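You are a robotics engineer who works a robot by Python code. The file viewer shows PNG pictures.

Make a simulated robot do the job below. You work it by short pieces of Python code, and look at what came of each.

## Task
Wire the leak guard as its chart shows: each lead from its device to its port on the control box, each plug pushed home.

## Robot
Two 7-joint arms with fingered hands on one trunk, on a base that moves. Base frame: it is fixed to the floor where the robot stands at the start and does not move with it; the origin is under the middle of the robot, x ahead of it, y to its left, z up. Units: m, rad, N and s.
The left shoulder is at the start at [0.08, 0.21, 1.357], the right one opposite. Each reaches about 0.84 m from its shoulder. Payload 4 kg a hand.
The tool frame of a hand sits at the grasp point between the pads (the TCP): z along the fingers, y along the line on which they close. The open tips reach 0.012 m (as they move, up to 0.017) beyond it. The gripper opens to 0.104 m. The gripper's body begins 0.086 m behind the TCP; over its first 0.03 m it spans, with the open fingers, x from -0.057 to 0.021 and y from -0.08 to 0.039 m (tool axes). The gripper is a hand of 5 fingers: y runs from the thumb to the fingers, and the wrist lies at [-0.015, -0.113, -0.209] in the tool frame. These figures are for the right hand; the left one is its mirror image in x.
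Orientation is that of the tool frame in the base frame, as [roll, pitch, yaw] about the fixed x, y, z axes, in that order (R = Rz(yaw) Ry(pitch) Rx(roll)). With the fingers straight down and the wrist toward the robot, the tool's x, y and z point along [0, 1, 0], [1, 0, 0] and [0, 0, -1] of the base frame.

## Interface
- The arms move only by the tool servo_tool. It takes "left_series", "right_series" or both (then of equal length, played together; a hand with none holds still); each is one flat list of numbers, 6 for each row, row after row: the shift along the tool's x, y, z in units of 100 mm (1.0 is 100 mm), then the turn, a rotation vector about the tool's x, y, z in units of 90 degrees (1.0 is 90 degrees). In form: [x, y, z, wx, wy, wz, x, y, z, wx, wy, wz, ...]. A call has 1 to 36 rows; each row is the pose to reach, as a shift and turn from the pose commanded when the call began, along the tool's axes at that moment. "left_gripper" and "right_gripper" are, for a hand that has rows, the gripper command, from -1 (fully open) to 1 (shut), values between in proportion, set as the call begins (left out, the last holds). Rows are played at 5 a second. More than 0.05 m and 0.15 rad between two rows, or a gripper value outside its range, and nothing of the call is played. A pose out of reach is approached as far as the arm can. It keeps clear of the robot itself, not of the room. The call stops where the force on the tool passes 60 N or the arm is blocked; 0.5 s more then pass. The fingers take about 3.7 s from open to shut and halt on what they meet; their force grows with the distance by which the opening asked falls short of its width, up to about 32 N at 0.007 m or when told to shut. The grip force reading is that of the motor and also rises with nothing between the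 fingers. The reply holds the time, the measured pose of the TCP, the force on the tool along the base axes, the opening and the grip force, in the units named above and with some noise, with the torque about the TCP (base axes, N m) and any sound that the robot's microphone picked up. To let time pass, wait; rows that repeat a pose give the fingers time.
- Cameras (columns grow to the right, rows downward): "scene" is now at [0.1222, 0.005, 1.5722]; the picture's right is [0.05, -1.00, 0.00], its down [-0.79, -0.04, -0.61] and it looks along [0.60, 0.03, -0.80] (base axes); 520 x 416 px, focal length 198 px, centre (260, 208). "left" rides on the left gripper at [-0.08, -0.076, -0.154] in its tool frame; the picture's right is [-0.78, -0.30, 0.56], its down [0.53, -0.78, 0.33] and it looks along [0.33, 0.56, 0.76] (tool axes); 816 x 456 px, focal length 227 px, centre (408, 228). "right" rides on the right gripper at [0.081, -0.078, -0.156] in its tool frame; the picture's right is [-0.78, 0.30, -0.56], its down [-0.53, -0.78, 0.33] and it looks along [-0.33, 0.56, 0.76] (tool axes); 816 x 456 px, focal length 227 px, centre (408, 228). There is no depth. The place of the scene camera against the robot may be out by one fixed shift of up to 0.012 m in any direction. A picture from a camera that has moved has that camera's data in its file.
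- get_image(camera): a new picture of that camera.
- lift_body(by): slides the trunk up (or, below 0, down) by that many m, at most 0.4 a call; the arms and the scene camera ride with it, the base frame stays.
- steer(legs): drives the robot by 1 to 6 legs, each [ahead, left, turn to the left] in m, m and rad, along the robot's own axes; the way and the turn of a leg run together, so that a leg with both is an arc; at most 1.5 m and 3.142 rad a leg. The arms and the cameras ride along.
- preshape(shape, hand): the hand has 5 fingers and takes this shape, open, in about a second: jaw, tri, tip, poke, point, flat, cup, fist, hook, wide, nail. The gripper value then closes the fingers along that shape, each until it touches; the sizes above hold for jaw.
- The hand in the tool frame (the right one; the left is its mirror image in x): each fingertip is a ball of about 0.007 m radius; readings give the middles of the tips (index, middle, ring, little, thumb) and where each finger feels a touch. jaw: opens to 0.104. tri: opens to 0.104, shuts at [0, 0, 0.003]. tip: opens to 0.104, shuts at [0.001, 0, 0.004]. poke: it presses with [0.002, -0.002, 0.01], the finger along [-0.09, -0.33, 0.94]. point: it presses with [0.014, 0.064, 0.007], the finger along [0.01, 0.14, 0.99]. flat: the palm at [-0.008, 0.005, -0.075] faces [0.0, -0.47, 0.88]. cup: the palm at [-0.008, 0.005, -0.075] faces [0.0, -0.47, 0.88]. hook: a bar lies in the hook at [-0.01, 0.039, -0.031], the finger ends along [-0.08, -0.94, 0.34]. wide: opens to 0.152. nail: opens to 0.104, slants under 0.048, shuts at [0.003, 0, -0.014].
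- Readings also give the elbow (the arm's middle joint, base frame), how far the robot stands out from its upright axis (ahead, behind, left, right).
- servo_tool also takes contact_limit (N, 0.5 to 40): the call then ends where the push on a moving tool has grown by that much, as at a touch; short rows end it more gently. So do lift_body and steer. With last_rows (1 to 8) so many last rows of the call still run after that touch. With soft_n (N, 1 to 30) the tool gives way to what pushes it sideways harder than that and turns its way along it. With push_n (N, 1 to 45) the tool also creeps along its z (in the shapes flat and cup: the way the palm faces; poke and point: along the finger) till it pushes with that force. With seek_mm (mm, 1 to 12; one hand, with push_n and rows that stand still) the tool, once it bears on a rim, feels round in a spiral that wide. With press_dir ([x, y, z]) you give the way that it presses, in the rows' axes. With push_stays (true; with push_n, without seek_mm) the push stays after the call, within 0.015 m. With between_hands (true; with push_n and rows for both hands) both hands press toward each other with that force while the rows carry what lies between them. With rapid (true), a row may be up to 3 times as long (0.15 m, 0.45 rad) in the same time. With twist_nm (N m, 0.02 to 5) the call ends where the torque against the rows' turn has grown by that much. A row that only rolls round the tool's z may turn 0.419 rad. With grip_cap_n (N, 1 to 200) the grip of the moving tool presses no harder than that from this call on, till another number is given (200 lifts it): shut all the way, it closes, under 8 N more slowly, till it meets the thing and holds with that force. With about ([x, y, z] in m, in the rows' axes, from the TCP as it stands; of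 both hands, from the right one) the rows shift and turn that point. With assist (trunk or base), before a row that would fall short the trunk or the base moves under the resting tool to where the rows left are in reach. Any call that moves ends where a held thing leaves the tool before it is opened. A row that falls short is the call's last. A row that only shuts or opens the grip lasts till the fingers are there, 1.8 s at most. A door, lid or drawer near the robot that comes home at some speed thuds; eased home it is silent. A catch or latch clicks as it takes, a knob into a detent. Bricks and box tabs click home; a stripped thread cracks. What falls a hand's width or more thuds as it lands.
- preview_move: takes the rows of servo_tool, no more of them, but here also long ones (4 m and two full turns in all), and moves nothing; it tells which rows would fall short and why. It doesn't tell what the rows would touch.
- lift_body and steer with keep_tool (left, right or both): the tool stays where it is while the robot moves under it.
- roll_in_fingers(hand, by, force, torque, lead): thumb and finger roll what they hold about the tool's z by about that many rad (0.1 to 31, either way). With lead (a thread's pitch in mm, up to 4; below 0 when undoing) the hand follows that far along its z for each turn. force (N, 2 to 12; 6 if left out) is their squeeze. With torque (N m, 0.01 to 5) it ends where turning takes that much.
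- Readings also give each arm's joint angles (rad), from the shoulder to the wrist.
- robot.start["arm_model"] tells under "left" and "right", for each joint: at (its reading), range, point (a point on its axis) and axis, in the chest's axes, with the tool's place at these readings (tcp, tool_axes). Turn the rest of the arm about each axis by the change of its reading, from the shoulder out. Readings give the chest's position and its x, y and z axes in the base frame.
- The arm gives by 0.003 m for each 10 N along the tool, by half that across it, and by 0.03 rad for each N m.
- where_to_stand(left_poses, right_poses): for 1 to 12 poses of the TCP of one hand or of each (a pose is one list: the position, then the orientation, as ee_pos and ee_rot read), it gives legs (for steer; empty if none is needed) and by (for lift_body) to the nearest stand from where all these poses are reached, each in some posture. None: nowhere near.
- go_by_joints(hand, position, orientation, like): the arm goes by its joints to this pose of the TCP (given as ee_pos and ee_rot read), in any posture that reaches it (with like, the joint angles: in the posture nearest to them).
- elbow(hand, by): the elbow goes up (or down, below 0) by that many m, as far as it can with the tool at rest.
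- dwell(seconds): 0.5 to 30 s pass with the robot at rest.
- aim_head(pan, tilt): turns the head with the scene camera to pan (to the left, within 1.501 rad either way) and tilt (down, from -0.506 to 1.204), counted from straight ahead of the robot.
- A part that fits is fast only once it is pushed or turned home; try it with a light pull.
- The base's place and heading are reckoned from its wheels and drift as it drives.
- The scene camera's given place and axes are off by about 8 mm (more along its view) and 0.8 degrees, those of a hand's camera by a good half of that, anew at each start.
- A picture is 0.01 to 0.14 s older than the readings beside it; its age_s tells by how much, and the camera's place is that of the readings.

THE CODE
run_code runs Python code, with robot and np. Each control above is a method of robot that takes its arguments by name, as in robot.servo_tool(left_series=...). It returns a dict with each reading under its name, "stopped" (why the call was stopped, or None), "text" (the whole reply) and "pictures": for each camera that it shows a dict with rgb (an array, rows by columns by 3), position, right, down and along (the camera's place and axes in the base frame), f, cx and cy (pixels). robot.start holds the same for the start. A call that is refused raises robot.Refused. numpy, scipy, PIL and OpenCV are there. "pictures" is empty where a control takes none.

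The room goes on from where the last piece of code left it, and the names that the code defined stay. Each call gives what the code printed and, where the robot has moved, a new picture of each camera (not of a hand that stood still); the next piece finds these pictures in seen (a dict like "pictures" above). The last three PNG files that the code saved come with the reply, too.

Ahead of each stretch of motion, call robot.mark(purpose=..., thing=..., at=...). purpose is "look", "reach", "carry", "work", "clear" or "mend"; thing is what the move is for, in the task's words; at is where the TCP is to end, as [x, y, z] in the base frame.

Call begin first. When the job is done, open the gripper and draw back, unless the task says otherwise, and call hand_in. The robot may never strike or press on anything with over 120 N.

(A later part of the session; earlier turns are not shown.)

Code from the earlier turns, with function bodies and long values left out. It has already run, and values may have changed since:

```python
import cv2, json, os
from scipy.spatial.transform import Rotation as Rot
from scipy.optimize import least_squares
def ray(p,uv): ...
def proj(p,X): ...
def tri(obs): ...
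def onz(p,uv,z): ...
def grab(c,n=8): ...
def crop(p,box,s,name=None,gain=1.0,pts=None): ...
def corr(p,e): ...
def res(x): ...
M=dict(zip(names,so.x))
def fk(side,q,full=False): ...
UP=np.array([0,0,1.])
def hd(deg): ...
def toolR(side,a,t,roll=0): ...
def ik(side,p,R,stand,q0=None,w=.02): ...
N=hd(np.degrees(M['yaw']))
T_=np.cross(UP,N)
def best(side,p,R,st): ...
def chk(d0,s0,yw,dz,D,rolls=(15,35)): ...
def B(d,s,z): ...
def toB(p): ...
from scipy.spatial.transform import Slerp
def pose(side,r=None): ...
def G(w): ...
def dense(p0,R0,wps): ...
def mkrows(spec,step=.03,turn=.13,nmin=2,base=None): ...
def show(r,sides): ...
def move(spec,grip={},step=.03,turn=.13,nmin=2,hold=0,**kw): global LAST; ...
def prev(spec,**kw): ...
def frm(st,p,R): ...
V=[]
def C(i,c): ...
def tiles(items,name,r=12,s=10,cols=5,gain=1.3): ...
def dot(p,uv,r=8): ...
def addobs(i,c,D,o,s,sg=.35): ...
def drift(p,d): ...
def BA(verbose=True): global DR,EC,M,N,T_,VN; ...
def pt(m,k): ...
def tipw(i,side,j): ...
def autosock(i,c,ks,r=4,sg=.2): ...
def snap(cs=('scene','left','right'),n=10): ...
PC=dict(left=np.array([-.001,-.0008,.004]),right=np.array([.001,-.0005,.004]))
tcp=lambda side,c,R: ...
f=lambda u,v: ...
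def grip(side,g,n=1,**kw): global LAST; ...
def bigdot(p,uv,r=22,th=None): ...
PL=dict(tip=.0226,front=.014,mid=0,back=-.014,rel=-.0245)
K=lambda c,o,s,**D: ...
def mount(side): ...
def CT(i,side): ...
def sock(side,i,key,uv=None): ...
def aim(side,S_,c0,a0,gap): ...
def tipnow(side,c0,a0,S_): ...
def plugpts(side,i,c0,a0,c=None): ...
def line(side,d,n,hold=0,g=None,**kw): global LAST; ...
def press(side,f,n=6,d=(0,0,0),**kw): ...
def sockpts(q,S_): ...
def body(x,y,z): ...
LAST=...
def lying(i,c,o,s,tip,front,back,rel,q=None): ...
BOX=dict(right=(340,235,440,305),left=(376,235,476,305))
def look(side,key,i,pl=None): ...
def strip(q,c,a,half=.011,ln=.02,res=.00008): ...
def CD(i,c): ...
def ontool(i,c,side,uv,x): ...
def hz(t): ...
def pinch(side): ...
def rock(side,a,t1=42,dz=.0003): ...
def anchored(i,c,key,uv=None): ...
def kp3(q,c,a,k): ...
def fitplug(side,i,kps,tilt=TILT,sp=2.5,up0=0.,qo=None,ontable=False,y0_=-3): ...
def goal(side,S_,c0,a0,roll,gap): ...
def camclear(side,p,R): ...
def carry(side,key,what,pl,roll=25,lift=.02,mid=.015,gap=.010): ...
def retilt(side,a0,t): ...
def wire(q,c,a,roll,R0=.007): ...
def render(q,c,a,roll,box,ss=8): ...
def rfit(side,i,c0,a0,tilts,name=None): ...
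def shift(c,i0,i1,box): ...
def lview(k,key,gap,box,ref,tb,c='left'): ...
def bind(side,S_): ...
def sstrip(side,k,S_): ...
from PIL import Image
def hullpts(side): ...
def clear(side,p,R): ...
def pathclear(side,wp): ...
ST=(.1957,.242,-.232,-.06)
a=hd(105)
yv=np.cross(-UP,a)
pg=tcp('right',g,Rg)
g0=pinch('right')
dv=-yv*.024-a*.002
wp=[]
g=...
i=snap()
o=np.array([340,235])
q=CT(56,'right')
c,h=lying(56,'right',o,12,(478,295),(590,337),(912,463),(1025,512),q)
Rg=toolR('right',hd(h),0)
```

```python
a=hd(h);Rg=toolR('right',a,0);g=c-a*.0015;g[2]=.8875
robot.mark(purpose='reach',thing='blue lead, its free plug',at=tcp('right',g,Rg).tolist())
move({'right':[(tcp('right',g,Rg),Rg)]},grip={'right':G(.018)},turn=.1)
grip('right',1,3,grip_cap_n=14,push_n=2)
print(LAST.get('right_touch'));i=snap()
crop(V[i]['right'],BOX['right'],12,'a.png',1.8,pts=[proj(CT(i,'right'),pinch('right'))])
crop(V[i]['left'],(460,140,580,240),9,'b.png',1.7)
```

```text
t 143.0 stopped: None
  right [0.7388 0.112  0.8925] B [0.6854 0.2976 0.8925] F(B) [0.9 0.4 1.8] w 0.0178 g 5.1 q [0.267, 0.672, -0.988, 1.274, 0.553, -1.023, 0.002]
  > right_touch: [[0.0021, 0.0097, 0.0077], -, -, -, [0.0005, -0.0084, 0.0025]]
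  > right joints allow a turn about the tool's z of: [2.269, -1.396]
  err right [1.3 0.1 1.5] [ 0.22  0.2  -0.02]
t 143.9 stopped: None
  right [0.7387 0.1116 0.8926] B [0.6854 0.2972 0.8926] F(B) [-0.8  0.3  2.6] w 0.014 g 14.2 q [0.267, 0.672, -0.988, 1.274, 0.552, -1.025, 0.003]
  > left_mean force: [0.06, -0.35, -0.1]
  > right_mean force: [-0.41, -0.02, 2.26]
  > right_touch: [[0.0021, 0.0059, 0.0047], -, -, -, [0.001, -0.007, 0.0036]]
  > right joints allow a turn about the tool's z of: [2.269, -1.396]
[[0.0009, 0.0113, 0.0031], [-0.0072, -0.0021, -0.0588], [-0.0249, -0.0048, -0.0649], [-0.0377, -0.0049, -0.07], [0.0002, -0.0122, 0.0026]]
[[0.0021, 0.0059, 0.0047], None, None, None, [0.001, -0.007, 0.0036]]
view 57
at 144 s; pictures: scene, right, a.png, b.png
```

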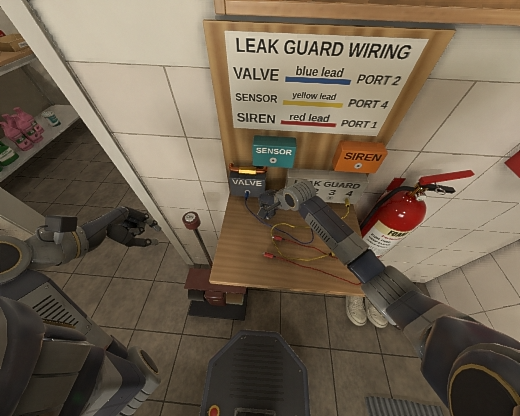

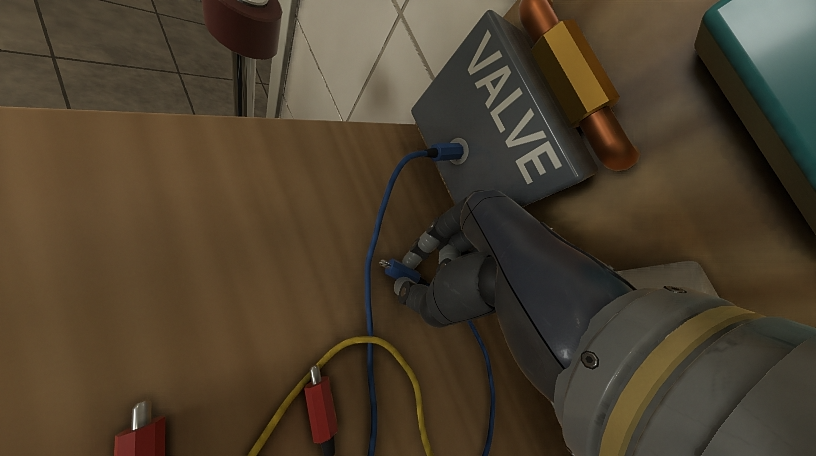

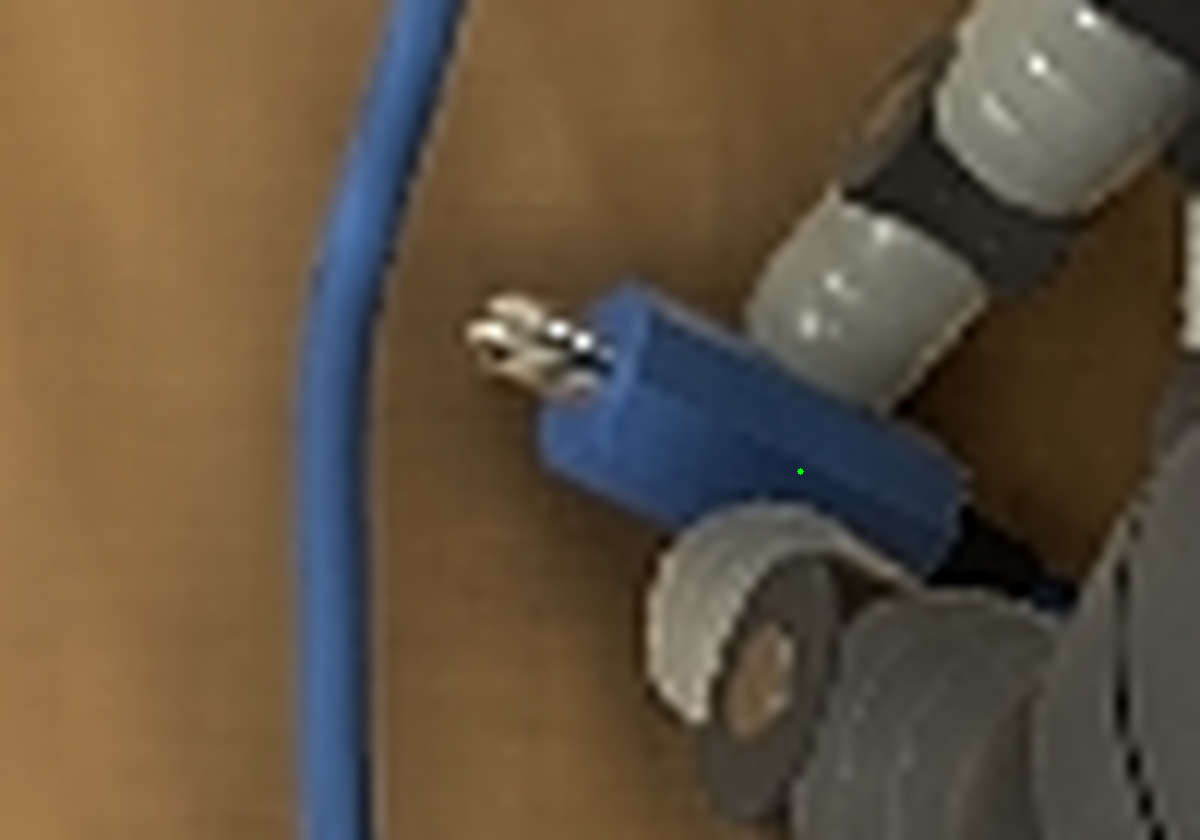

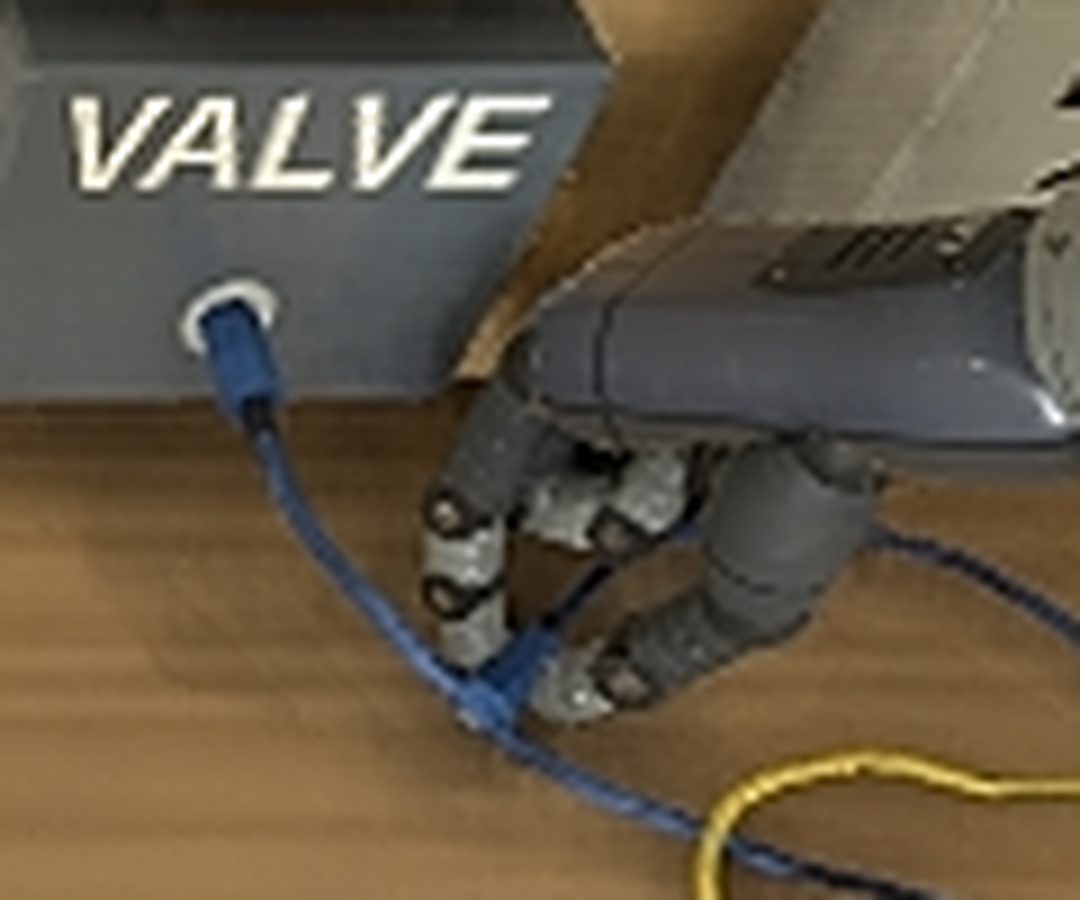

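```python
pl=fitplug('right',57,K('right',o,12,tip=(478,322),front=(592,378),back=(915,520),rel=(1035,585)),tilt=0,ontable=True)
g=pinch('right');z0=g[2];wp=[]
for t,hh,dd in ((8,103,.001),(18,92,.002),(31,84,.003),(45,80,.003)):
    Rg=toolR('right',hd(hh),t);cc=g-N*dd;cc[2]=z0+(hz(t)-hz(0))*1.3;wp.append((tcp('right',cc,Rg),Rg))
pathclear('right',wp);r=prev({'right':wp},turn=.1,step=.006)
if r['text'].startswith('every row'):
    robot.mark(purpose='carry',thing='blue lead, its free plug',at=wp[-1][0].tolist())
    move({'right':wp},turn=.1,step=.006);print(LAST['right_fingertips'],LAST.get('right_touch'));i=snap()
    crop(V[i]['right'],BOX['right'],12,'a.png',1.8,pts=[proj(CT(i,'right'),pinch('right'))])
    crop(V[i]['left'],(480,180,560,240),14,'b.png',1.7)
```

```text
plug along,side,up mm; yaw,pitch deg [ 3.1 -0.1 -0.7 -5.  -2.3] +- [0.4 0.4 0.7 0.6 1. ] rel tilt 2.3 res [-0.2 -0.1  0.6 -0.4  0.7  1.6 -0.9 -1.3  0.9]
  centre [0.682  0.2985 0.8884] dir [-0.7003  0.7129 -0.0357]
path clearance mm {'control': (-1, 0), 'valve': (10, 12), 'sensor': (86, 3), 'siren': (166, 3), 'board': (35, 0)}
13 rows: every row is in reach
right fingertips at the last pose, as now bent (base frame): [[0.746, 0.11, 0.891], [0.724, 0.063, 0.928], [0.718, 0.047, 0.92], [0.716, 0.035, 0.915], [0.723, 0.112, 0.89]]
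t 146.9 stopped: None
  right [0.7353 0.109  0.8922] B [0.6828 0.2938 0.8922] F(B) [ 0.7 -1.   3.5] w 0.0133 g 14.0 q [0.394, 0.37, -0.719, 1.286, 0.871, -0.768, 0.23]
  > right_touch: [[-0.0002, 0.0057, 0.0031], -, -, -, [0.0004, -0.0071, 0.0031]]
  > right joints allow a turn about the tool's z of: [2.269, -1.396]
  err right [-0.2  0.1 -1.1] [-0.06 -0.22 -0.07]
[[0.0008, 0.0108, 0.003], [-0.0072, -0.0021, -0.0588], [-0.0249, -0.0048, -0.0649], [-0.0367, -0.0057, -0.0708], [0.0012, -0.0127, 0.0011]] [[-0.0002, 0.0057, 0.0031], None, None, None, [0.0004, -0.0071, 0.0031]]
view 58
at 147 s; pictures: scene, right, a.png, b.png
```

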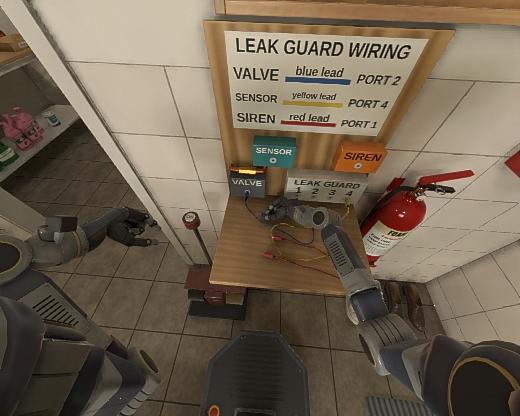

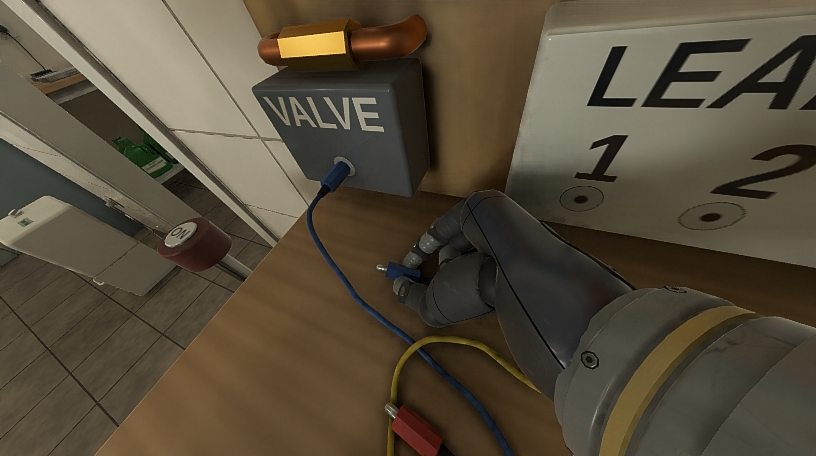

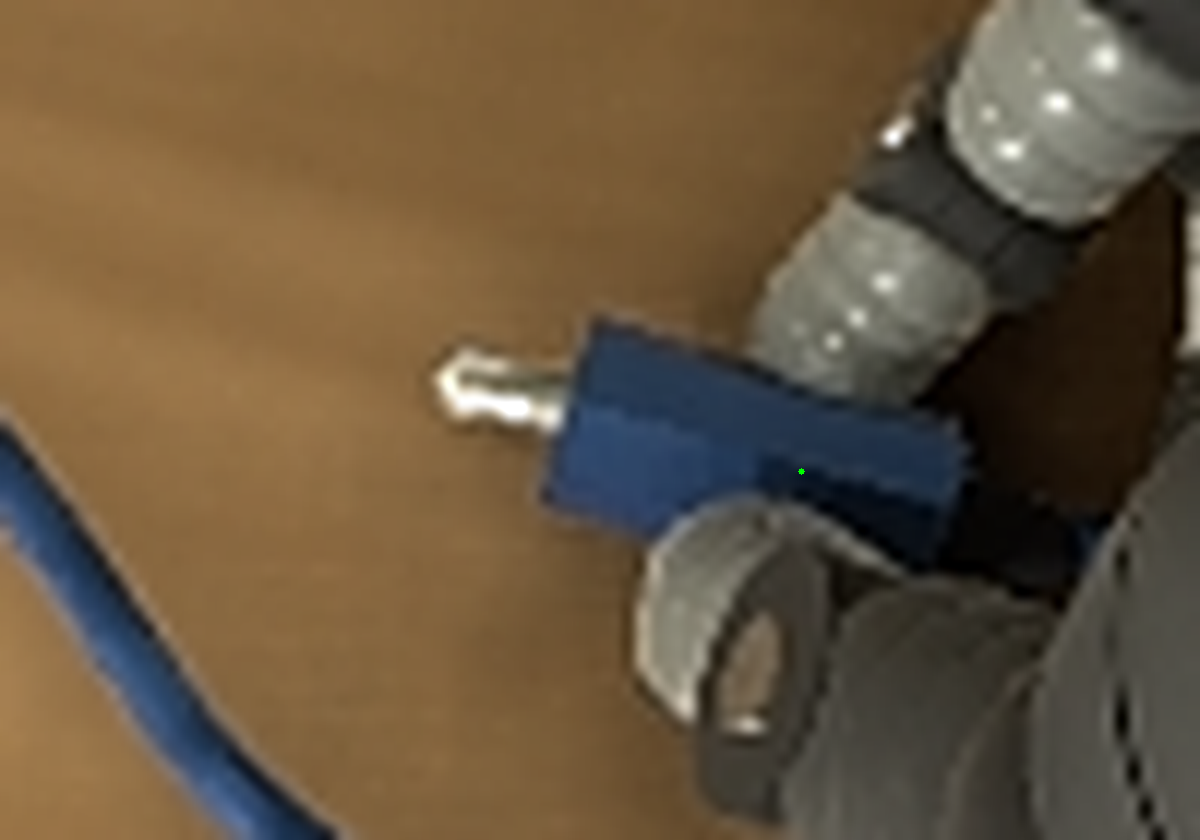

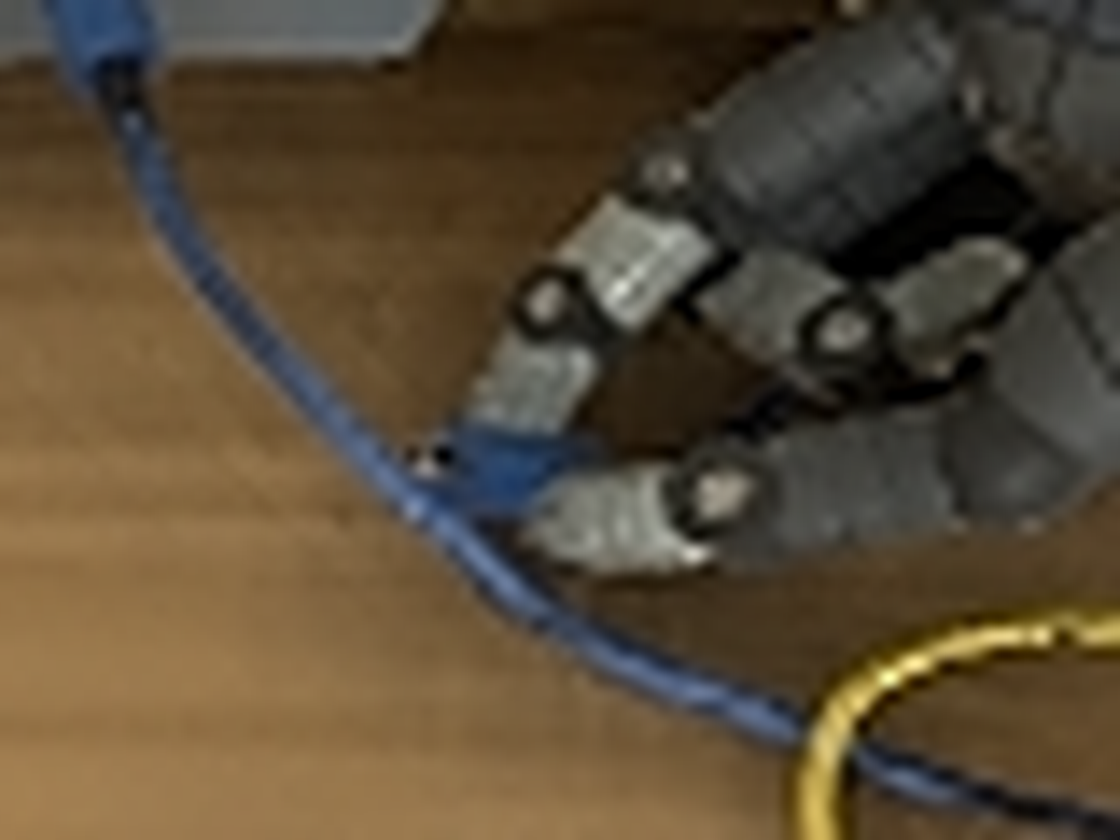

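```python
kp=K('right',o,12,tip=(440,378),front=(568,408),back=(948,505),rel=(1082,542))+K('left',np.array([480,180]),14,tip=(412,462))
pl=fitplug('right',58,kp,tilt=32,sp=8,ontable=True)
for t in (22,27,32):
  for roll in (10,15,20):
    pr,Ri=goal('right',pt(M,'p2'),pl[0],retilt('right',pl[1],t),roll,-.011);print(t,roll,clear('right',pr,Ri),np.round(ik('right',pr,Ri,ST,[-.4,.7,-.5,1.3,-.3,-1.6,2.6])[0],2))
```

```text
plug along,side,up mm; yaw,pitch deg [ 3.4 -0.3  0.5 -5.1  3.5] +- [0.2 0.3 0.5 1.  2.1] rel tilt 28.5 res [-0.1 -0.6 -0.2  0.1 -0.8  0.1  1.2 -0.  -0.2  1.  -0.9]
  centre [0.6804 0.2993 0.891 ] dir [-0.1697  0.9442  0.2823]
22 10 {'control': (6, 17), 'valve': (150, 23), 'sensor': (19, 22), 'siren': (55, 25), 'board': (13, 20)} [-0.02  0.69 -0.45  1.21 -0.3  -1.81  2.14]
22 15 {'control': (6, 17), 'valve': (160, 19), 'sensor': (37, 22), 'siren': (38, 25), 'board': (13, 20)} [ 0.    0.68 -0.41  1.25 -0.25 -1.79  2.12]
22 20 {'control': (6, 17), 'valve': (161, 19), 'sensor': (56, 22), 'siren': (21, 25), 'board': (13, 20)} [ 0.03  0.67 -0.37  1.28 -0.18 -1.78  2.1 ]
27 10 {'control': (8, 17), 'valve': (150, 23), 'sensor': (18, 22), 'siren': (61, 25), 'board': (31, 20)} [-0.02  0.64 -0.45  1.27 -0.36 -1.77  2.19]
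27 15 {'control': (8, 17), 'valve': (160, 19), 'sensor': (36, 22), 'siren': (45, 25), 'board': (31, 20)} [ 0.    0.62 -0.41  1.31 -0.3  -1.75  2.17]
27 20 {'control': (8, 17), 'valve': (161, 19), 'sensor': (55, 22), 'siren': (32, 25), 'board': (31, 20)} [ 0.02  0.61 -0.37  1.34 -0.24 -1.73  2.15]
32 10 {'control': (10, 17), 'valve': (150, 23), 'sensor': (20, 22), 'siren': (67, 21), 'board': (47, 21)} [-0.02  0.58 -0.46  1.32 -0.43 -1.72  2.25]
32 15 {'control': (10, 17), 'valve': (160, 19), 'sensor': (36, 22), 'siren': (50, 21), 'board': (47, 21)} [-0.01  0.57 -0.42  1.36 -0.36 -1.69  2.24]
32 20 {'control': (10, 17), 'valve': (161, 19), 'sensor': (55, 22), 'siren': (33, 21), 'board': (47, 21)} [ 0.01  0.56 -0.38  1.39 -0.3  -1.67  2.22]
at 147 s; pictures: none, as the robot has not moved
```

```python
def pathclear(side,wp,skip=1):
    p0,R0=pose(side);X=dense(p0,R0,wp)(np.linspace(0,1,31));best={}
    for x in X[skip:]:
        c=clear(side,x[:3],R0@Rot.from_rotvec(x[3:]).as_matrix())
        for k in c: best[k]=min(best.get(k,(999,0)),c[k])
    print('path clearance mm',best);return min(v[0] for v in best.values())
pre,Ri=goal('right',pt(M,'p2')+UP*.001,*pl,17,.010)
p,R=pose('right');Rm=Slerp([0,1],Rot.from_matrix([R,Ri]))
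wp=[(p+UP*.02-N*.008,Rm(.04).as_matrix()),(B(.675,.22,.955),Rm(.6).as_matrix()),(pre-N*.012+UP*.003+T_*.012,Rm(.95).as_matrix()),(pre,Ri)]
cl=pathclear('right',wp);r=prev({'right':wp},turn=.12)
if cl>=3 and r['text'].startswith('every row'):
    robot.mark(purpose='carry',thing='blue lead, plug to port 2',at=pre.tolist())
    move({'right':wp},turn=.12);i=snap();print(LAST['right_fingertips']);look('right','p2',i,pl)
```

```text
path clearance mm {'control': (18, 0), 'valve': (28, 16), 'sensor': (48, 22), 'siren': (43, 21), 'board': (57, 21)}
20 rows: every row is in reach
right fingertips at the last pose, as now bent (base frame): [[0.708, -0.069, 0.945], [0.673, -0.058, 0.998], [0.658, -0.049, 0.997], [0.645, -0.043, 0.997], [0.715, -0.048, 0.953]]
t 151.4 stopped: None
  right [ 0.709  -0.0576  0.9502] B [0.7001 0.126  0.9502] F(B) [-0.6  0.  -0.8] w 0.014 g 14.1 q [0.054, 0.553, -0.478, 1.442, -0.286, -1.778, 2.203]
  > right_touch: [[0.0, 0.006, 0.0031], -, -, -, [-0.0001, -0.0077, 0.0028]]
  > right joints allow a turn about the tool's z of: [1.047, -5.76]
  err right [-0.7  0.9 -0.6] [-0.32  0.44  0.19]
view 59
[[0.0007, 0.0103, 0.0036], [-0.0072, -0.0021, -0.0588], [-0.0249, -0.0048, -0.0649], [-0.0367, -0.0057, -0.0708], [-0.0003, -0.0121, 0.0022]]
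other box (560, 150, 630, 220)
at 151 s; pictures: scene, right, a.png, b.png
```

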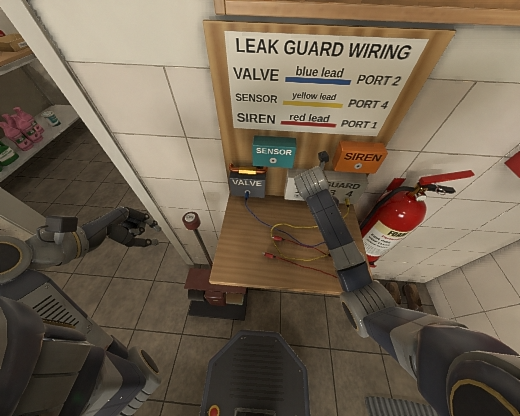

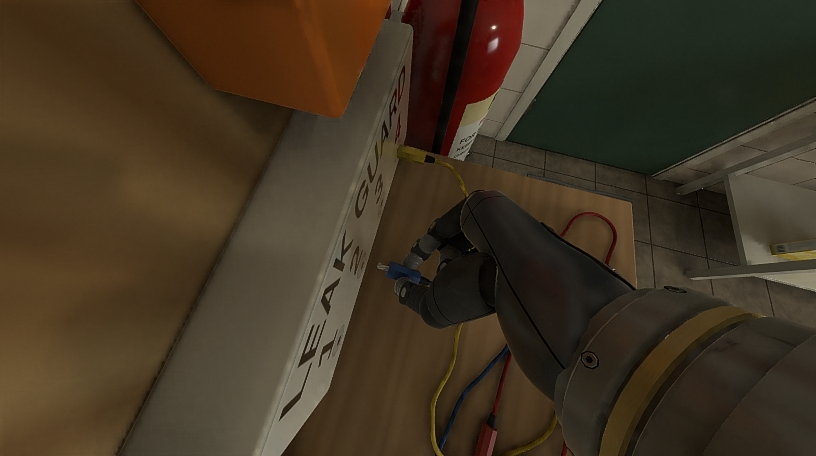

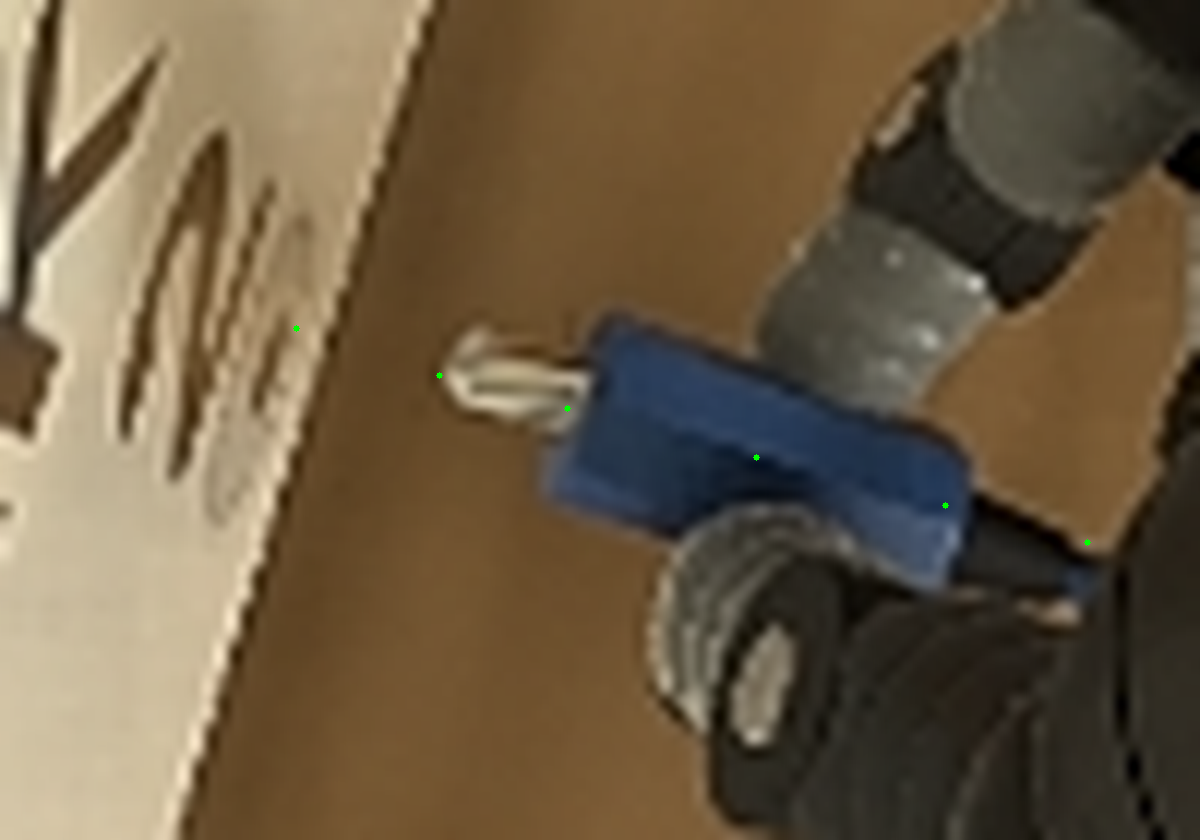

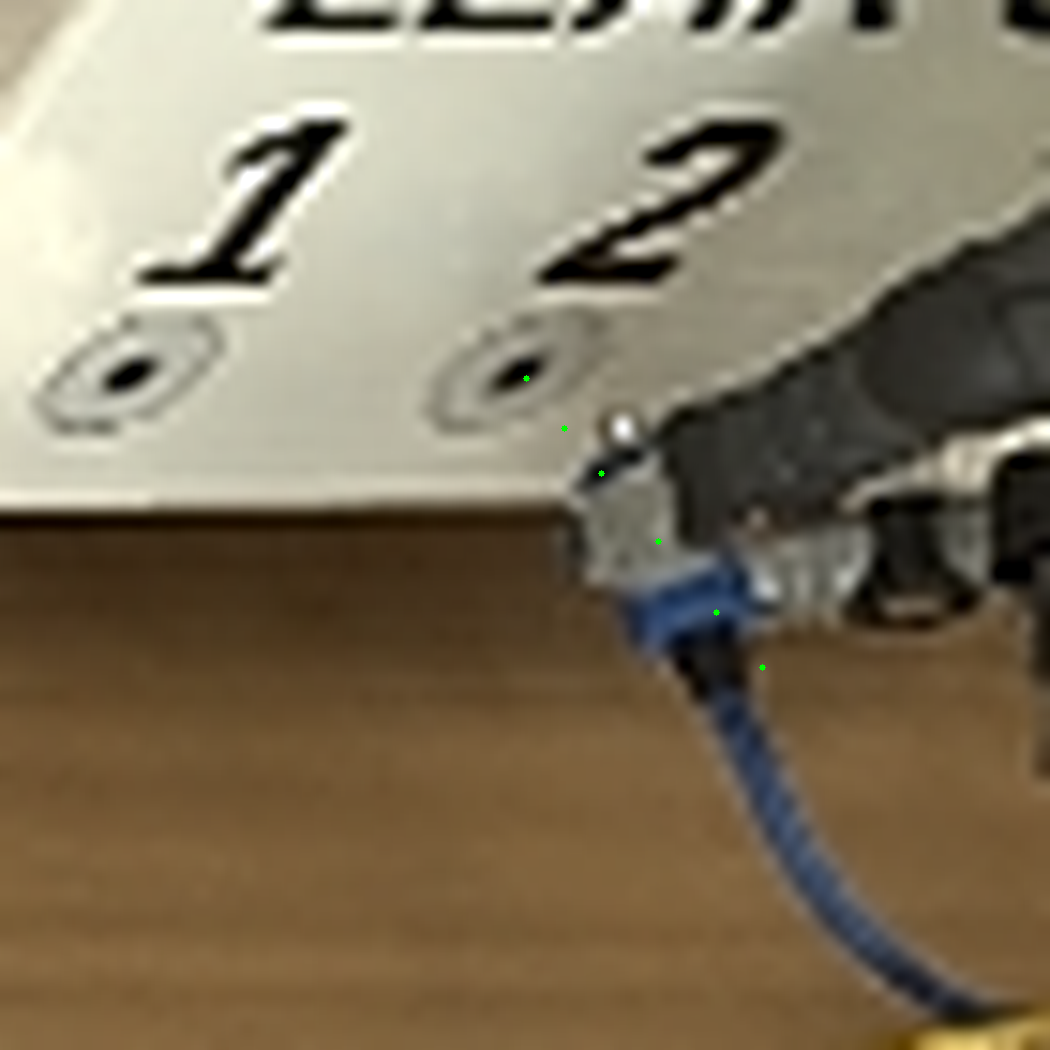

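```python
def joint(side,i,key,kps,suv,tilt,sp=5,up0=0.,y0_=-3,dz0=.0005,along0=2):
    p,R=pose(side,V[i]['r']);t=np.radians(tilt);sx=1 if side=='right' else -1
    a0=np.array([sx*np.cos(t),0,np.sin(t)]);u0=np.array([sx*np.sin(t),0,-np.cos(t)]);y0=np.array([0,1.,0]);S0=pt(M,key)+UP*dz0
    def mod(x):
        a=a0+np.tan(np.radians(x[3]))*y0+np.tan(np.radians(x[4]))*u0;return PC[side]+(x[0]*a0+x[1]*y0+x[2]*u0)/1000,a/np.linalg.norm(a),S0+x[5:8]/1000
    cams=[c for c in suv if c!=side];Q={c:CT(i,c) if c==side else C(i,c) for c in suv}
    def f(x):
        c0,a,S_=mod(x);off={c:x[8+2*k:10+2*k] for k,c in enumerate(cams)};off[side]=0
        r=[(proj(Q[c],kp3(Q[c],p+R@c0,R@a,k))+off[c]-uv)/(.35 if c==side else .45) for c,k,uv in kps]
        r+=[(proj(Q[c],S_)+off[c]-uv)/.2 for c,uv in suv.items()]
        return np.concatenate(r+[(x[:8]-[along0,.3,up0,y0_,0,0,0,0])/[5,1.2,.9,5,sp,2.5,2.5,1.2],x[8:]/2])
    s=least_squares(f,np.zeros(8+2*len(cams)));cv=np.linalg.inv(s.jac.T@s.jac);sd=np.sqrt(np.diag(cv))
    print('plug along,side,up; yaw,pitch',np.round(s.x[:5],1),'+-',np.round(sd[:5],1),'rel tilt',round(tilt-s.x[4],1),'res',np.round(s.fun[:2*len(kps)],1))
    c0,a,S_=mod(s.x)
    g=lambda x:(lambda m:toB(p+R@(m[0]+m[1]*PL['tip'])-m[2])*1000)(mod(x));J=np.array([(g(s.x+e*.01)-g(s.x))/.01 for e in np.eye(len(s.x))]).T
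    print('socket',toB(S_),'tip-socket',np.round(g(s.x),1),'+-',np.round(np.sqrt(np.diag(J@cv@J.T)),1),'dir',toB(R@a));return (c0,a),S_
ol=np.array([560,150])
kp=K('right',o,12,tip=(445,360),front=(575,402),back=(942,515),rel=(1078,570))+K('left',ol,15,back=(690,622),rel=(722,697))
pl,S=joint('right',59,'p2',kp,{'right':np.array([273,368])/12+o,'left':np.array([518,375])/15+ol},24)
print(toB(pt(M,'p2')))
```

```text
plug along,side,up; yaw,pitch [ 3.1 -0.3 -0.5 -4.6  4.1] +- [0.2 0.3 0.8 1.  2.3] rel tilt 19.9 res [ 0.6 -0.1 -0.3 -0.2 -0.4  1.6 -0.7 -0.9  1.3  1.6  1.3 -0.4]
socket [0.7401 0.1309 0.9495] tip-socket [-11.8  -3.5   1.2] +- [0.4 0.4 1.9] dir [ 0.9898 -0.0468  0.1347]
[0.7397 0.1276 0.9476]
at 151 s; pictures: none, as the robot has not moved
```

```python
Sg=S.copy();Sg[2]=.9487
pl2=(pl[0],retilt('right',pl[1],21.5))
pg,Rg=aim('right',Sg,*pl2,.003);print(clear('right',pg+N*.014,Rg))
pg=Sg-N*.003-Rg@(pl[0]+pl[1]*PL['tip'])
robot.mark(purpose='carry',thing='blue lead, plug to port 2',at=pg.tolist())
move({'right':[(pg,Rg)]},step=.006,turn=.06);i=snap();tipnow('right',*pl,Sg);look('right','p2',i,pl)
```

```text
{'control': (5, 17), 'valve': (157, 19), 'sensor': (37, 22), 'siren': (37, 25), 'board': (11, 20)}
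t 152.3 stopped: None
  right [ 0.7173 -0.0599  0.9514] B [0.7087 0.1259 0.9514] F(B) [0.3 0.1 0.6] w 0.014 g 14.1 q [0.037, 0.648, -0.45, 1.335, -0.213, -1.829, 2.124]
  > right_touch: [[0.0003, 0.0052, 0.0025], -, -, -, [0.0002, -0.0079, 0.0027]]
  > right joints allow a turn about the tool's z of: [0.698, -5.236]
  err right [-1.  -2.3  0.1] [ 0.28 -0.32 -0.12]
view 60
tip - socket (d,s,z) mm [-3.4 -2.5  0.2] dir [ 0.9995 -0.01    0.031 ]
other box (560, 150, 630, 220)
at 152 s; pictures: scene, right, a.png, b.png
```

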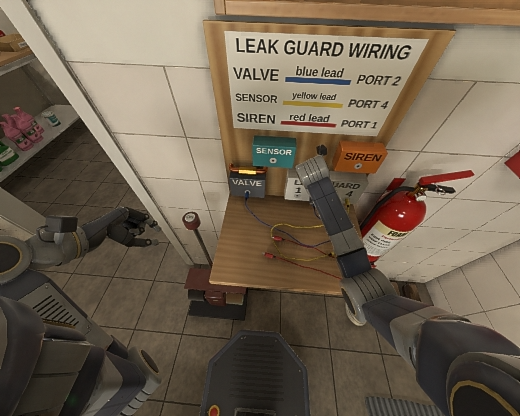

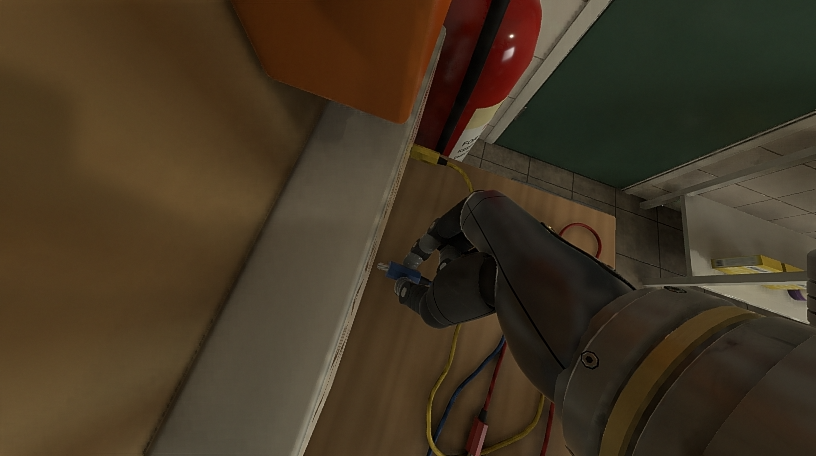

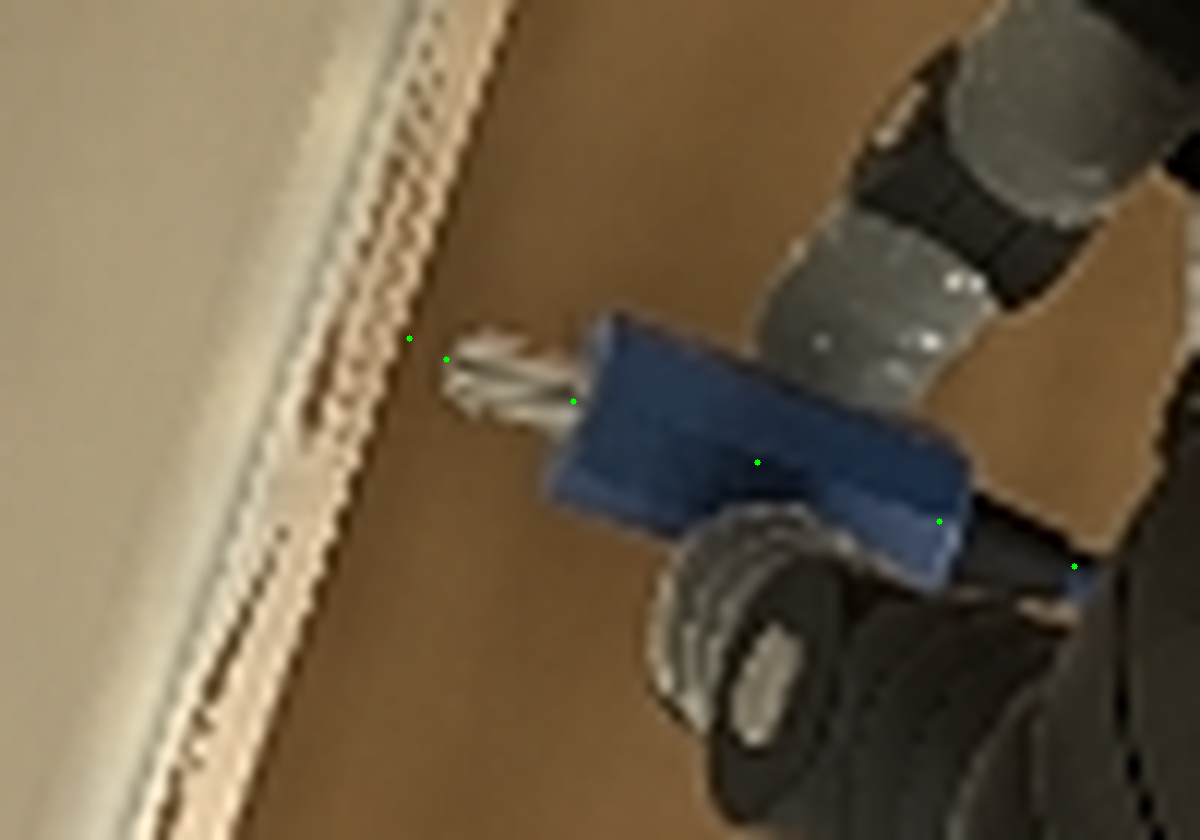

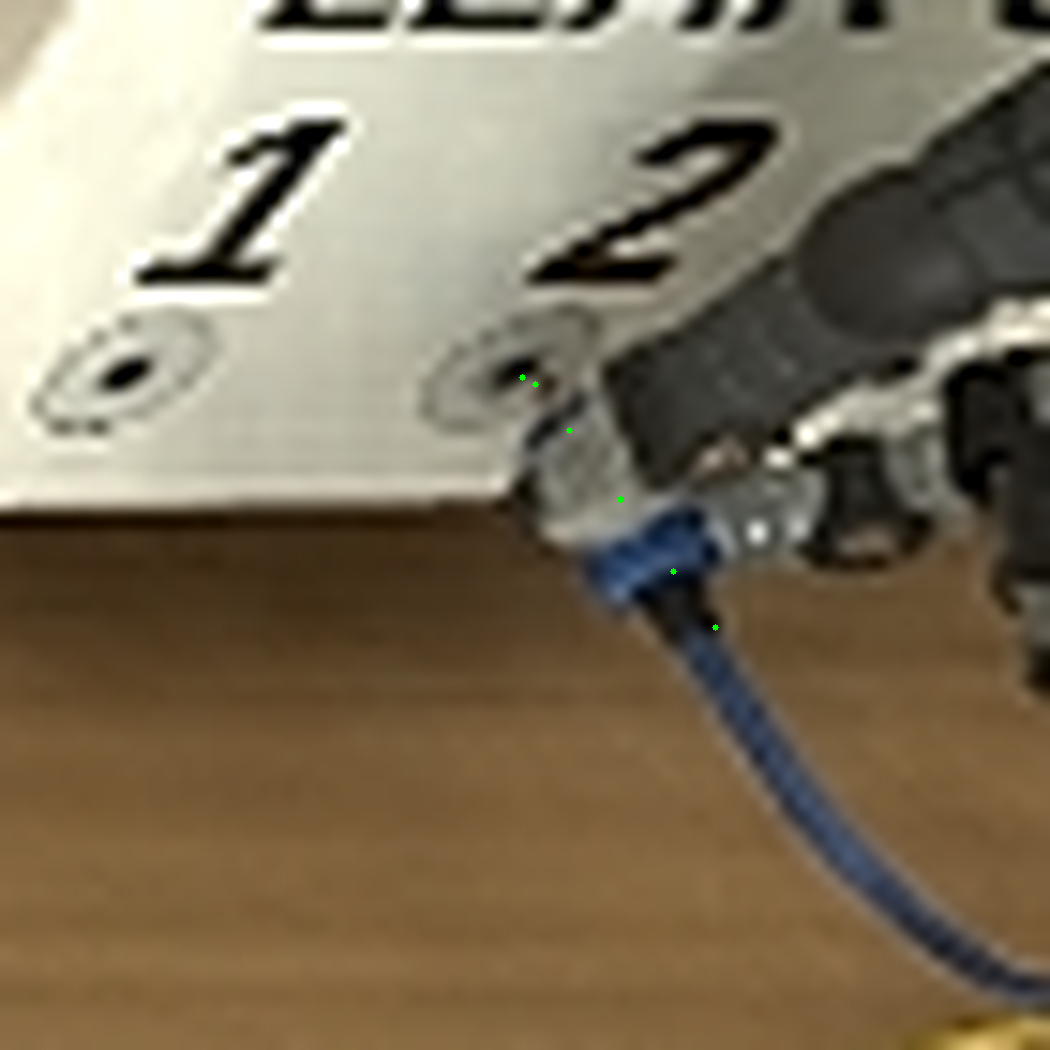

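```python
for k in range(4):
    r=robot.get_image(camera='right');pc=r['pictures']['right'];print([k for k in r if k!='pictures'][:6],np.round(pc['position'],4),np.round(pc['along'],4),r.get('right_ee_pos'),r.get('right_ee_rot'))
# face of the control box, rectified, from both views
def face(i,cam,q,s0,s1,z0,z1,d=.7401,res=.0002):
    ss=np.arange(s1,s0,-res);zz=np.arange(z1,z0,-res);Sg_,Zg=np.meshgrid(ss,zz)
    X=d*N+Sg_[...,None]*T_+Zg[...,None]*UP;v=X-np.array(q['position'])
    z=v@np.array(q['along']);u=q['cx']+q['f']*(v@np.array(q['right']))/z-.5;w=q['cy']+q['f']*(v@np.array(q['down']))/z-.5
    return cv2.remap(np.clip(np.asarray(V[i][cam]['rgb'])*1.8,0,255).astype(np.uint8),u.astype(np.float32),w.astype(np.float32),cv2.INTER_CUBIC)
a1=sstrip('right',59,S);a2=sstrip('right',60,S)
Image.fromarray(np.vstack([a1,a2])).save('a.png')
crop(V[60]['right'],(320,190,440,350),6,'b.png',1.8,pts=[proj(CT(60,'right'),S),proj(CT(60,'right'),S+T_*.06)])
for k,kp_,su in ((59,[(690,622),(722,697)],(518,375)),(60,[(657,574),(697,638)],(512,373))):
    p,R=pose('right',V[k]['r']);q=C(k,'left');off=np.array(su)/15+ol-proj(q,S)
    print(k,[np.round(np.array(u)/15+ol-off-proj(q,p+R@(pl[0]+pl[1]*PL[n])),2) for u,n in zip(kp_,('back','rel'))])
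print('px per mm d,s,z',[np.round(proj(q,S+e*.001)-proj(q,S),2) for e in (N,T_,UP)])
```

```text
['stopped', 'text', 'taken'] [ 0.7477 -0.0409  1.1396] [-0.1481 -0.2697 -0.9514] None None
['stopped', 'text', 'taken'] [ 0.7477 -0.0409  1.1396] [-0.1481 -0.2697 -0.9514] None None
['stopped', 'text', 'taken'] [ 0.7477 -0.0409  1.1396] [-0.1481 -0.2697 -0.9514] None None
['stopped', 'text', 'taken'] [ 0.7477 -0.0409  1.1396] [-0.1481 -0.2697 -0.9514] None None
59 [array([-0.79, -0.82]), array([-0.83,  0.05])]
60 [array([-1.33, -0.34]), array([-1.4 ,  0.22])]
px per mm d,s,z [array([-0.25, -0.31]), array([-0.43,  0.  ]), array([ 0.32, -0.36])]
at 152 s; pictures: a.png, b.png
```

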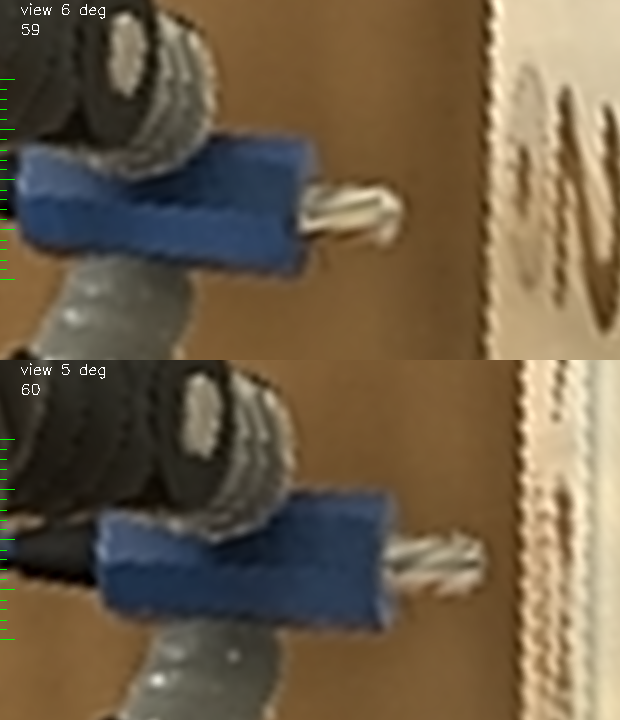

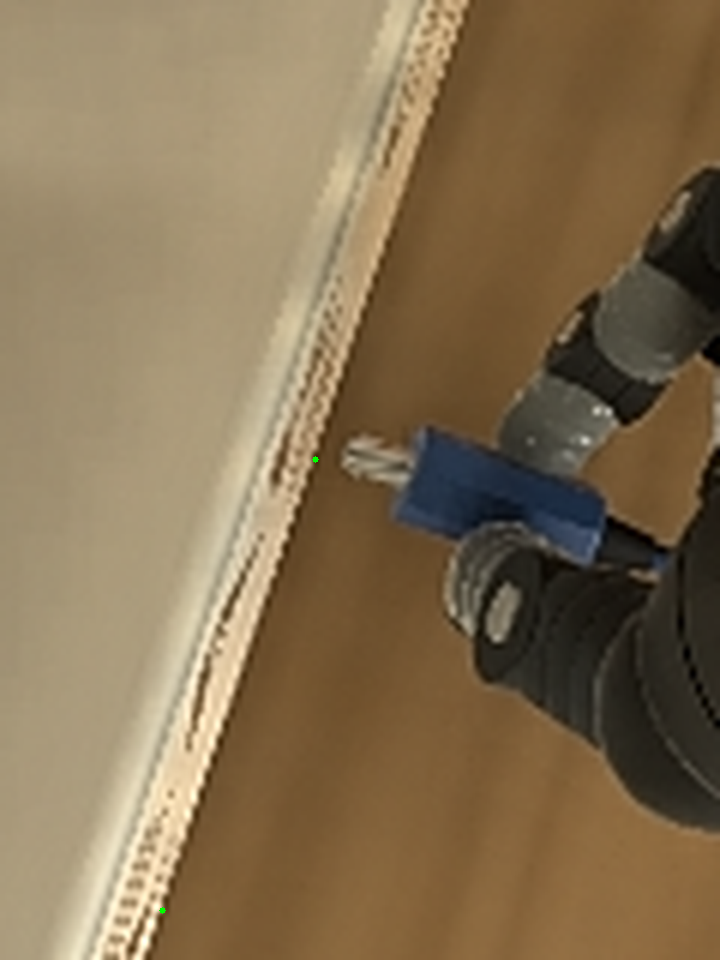

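```python
from scipy.ndimage import gaussian_filter1d as gf
def latshift(i0,i1,S_,side='right'):
    q0,q1=CT(i0,side),CT(i1,side);b=toB(S_);s0,s1=b[1]-.08,b[1]+.08
    F=face(i0,side,q0,s0,s1,.93,1.03,b[0]);F1=face(i1,side,q1,s0,s1,.85,1.04,b[0])
    g=F.astype(float).mean(2);dk=np.clip(1-g/np.percentile(g,80),0,1);dk[dk<.25]=0
    ss=np.arange(s1,s0,-.0002);zz=np.arange(1.03,.93,-.0002);Sg_,Zg=np.meshgrid(ss,zz);cb=toB(np.array(q1['position']))
    k=(cb[2]-b[2])/(cb[2]-Zg);lat=cb[1]+(Sg_-cb[1])*k-b[1]
    e=np.arange(-.06,.0601,.0002);P0=np.histogram(lat,e,weights=dk*k**3)[0]
    # view i1 on the plane z=socket height
    l=(e[1:]+e[:-1])/2;dd=np.arange(-.004,.012,.0002);L,D=np.meshgrid(l,dd);X=S_+L[...,None]*T_+D[...,None]*N;v=X-np.array(q1['position'])
    z=v@np.array(q1['along']);u=q1['cx']+q1['f']*(v@np.array(q1['right']))/z-.5;w=q1['cy']+q1['f']*(v@np.array(q1['down']))/z-.5
    I=cv2.remap(np.asarray(V[i1][side]['rgb'],np.float32),u.astype(np.float32),w.astype(np.float32),cv2.INTER_CUBIC).mean(2)
    return l,gf(P0,3),dd,I,F
l,P0,dd,I,F=latshift(59,60,S)
print(np.round(I.mean(1)[::2]),dd[::2][[0,-1]])
m=(dd>.0008)&(dd<.0052);P1=gf(-I[m].mean(0),3)
hp=lambda x:(x-gf(x,40))/np.std(x-gf(x,40));A_,B_=hp(P0),hp(P1)
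cc=[(np.roll(A_,k)*B_)[30:-30].mean() for k in range(-20,21)];print('shift mm',(np.argmax(cc)-20)*.2,np.max(cc))
im=np.full((300,1200,3),255,np.uint8)
for P,col in((A_,(255,0,0)),(B_,(0,0,255))): cv2.polylines(im,[np.c_[np.arange(len(P))*2,150-P*40].astype(np.int32)],False,col,1)
Image.fromarray(im).save('a.png');Image.fromarray(F).save('b.png')
```

```text
[ 45.  44.  43.  43.  43.  42.  42.  41.  36.  33.  47.  77. 100. 102.  96.  94.  96.  98.  95.  86.  78.  76.  82.  93. 104. 107.  98.  85.  82.  89.  98.
 103. 104. 102. 100.  98.  97.  95.  92.  89.] [-0.004   0.0116]
shift mm -3.0 0.883151666219191
at 152 s; pictures: a.png, b.png
```

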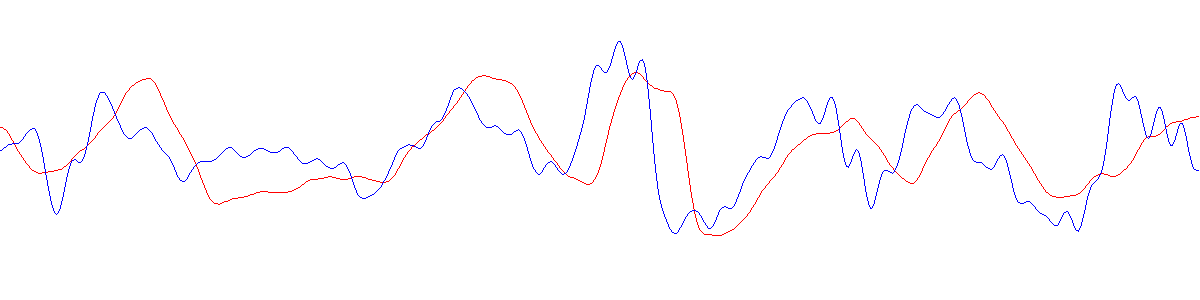

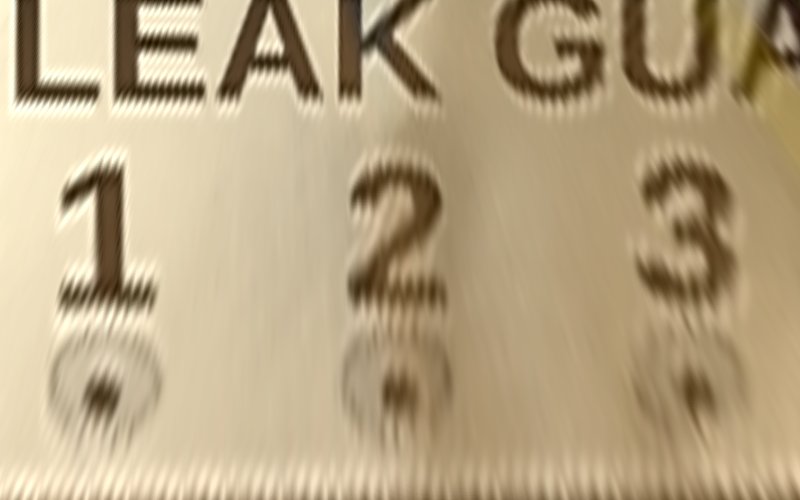

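```python
S=B(.7401,.1285,.9487)
robot.mark(purpose='work',thing='blue plug into port 2',at=(pose('right')[0]+N*.013).tolist())
press('right',3,6,d=-T_*.0002);tipnow('right',*pl,S);bind('right',S);print(LAST['right_fingertips']);i=snap();look('right','p2',i,pl)
```

```text
t 154.0 stopped: None
  right [ 0.723  -0.0601  0.9531] B [0.7143 0.1272 0.9531] F(B) [-0.7 -0.2  0. ] w 0.0134 g 14.0 q [0.033, 0.663, -0.447, 1.309, -0.209, -1.819, 2.124]
  > left_mean force: [-0.09, 0.1, -0.09]
  > right_mean force: [0.34, -0.16, -0.18]
  > right_touch: [[-0.0001, 0.0056, 0.0032], -, -, -, [-0.0001, -0.0066, 0.0031]]
  > right joints allow a turn about the tool's z of: [1.571, -5.236]
  moment [0.0335 0.0296 0.01  ]
tip - socket (d,s,z) mm [2.1 1.2 1.9] dir [ 0.9995 -0.01    0.031 ]
  moment about socket [0.034 0.027 0.014]
[[0.0007, 0.0103, 0.0036], [-0.0072, -0.0021, -0.0588], [-0.0249, -0.0048, -0.0649], [-0.0367, -0.0057, -0.0708], [0.0004, -0.0134, 0.0018]]
view 61
other box (560, 150, 630, 220)
at 154 s; pictures: scene, right, a.png, b.png
```

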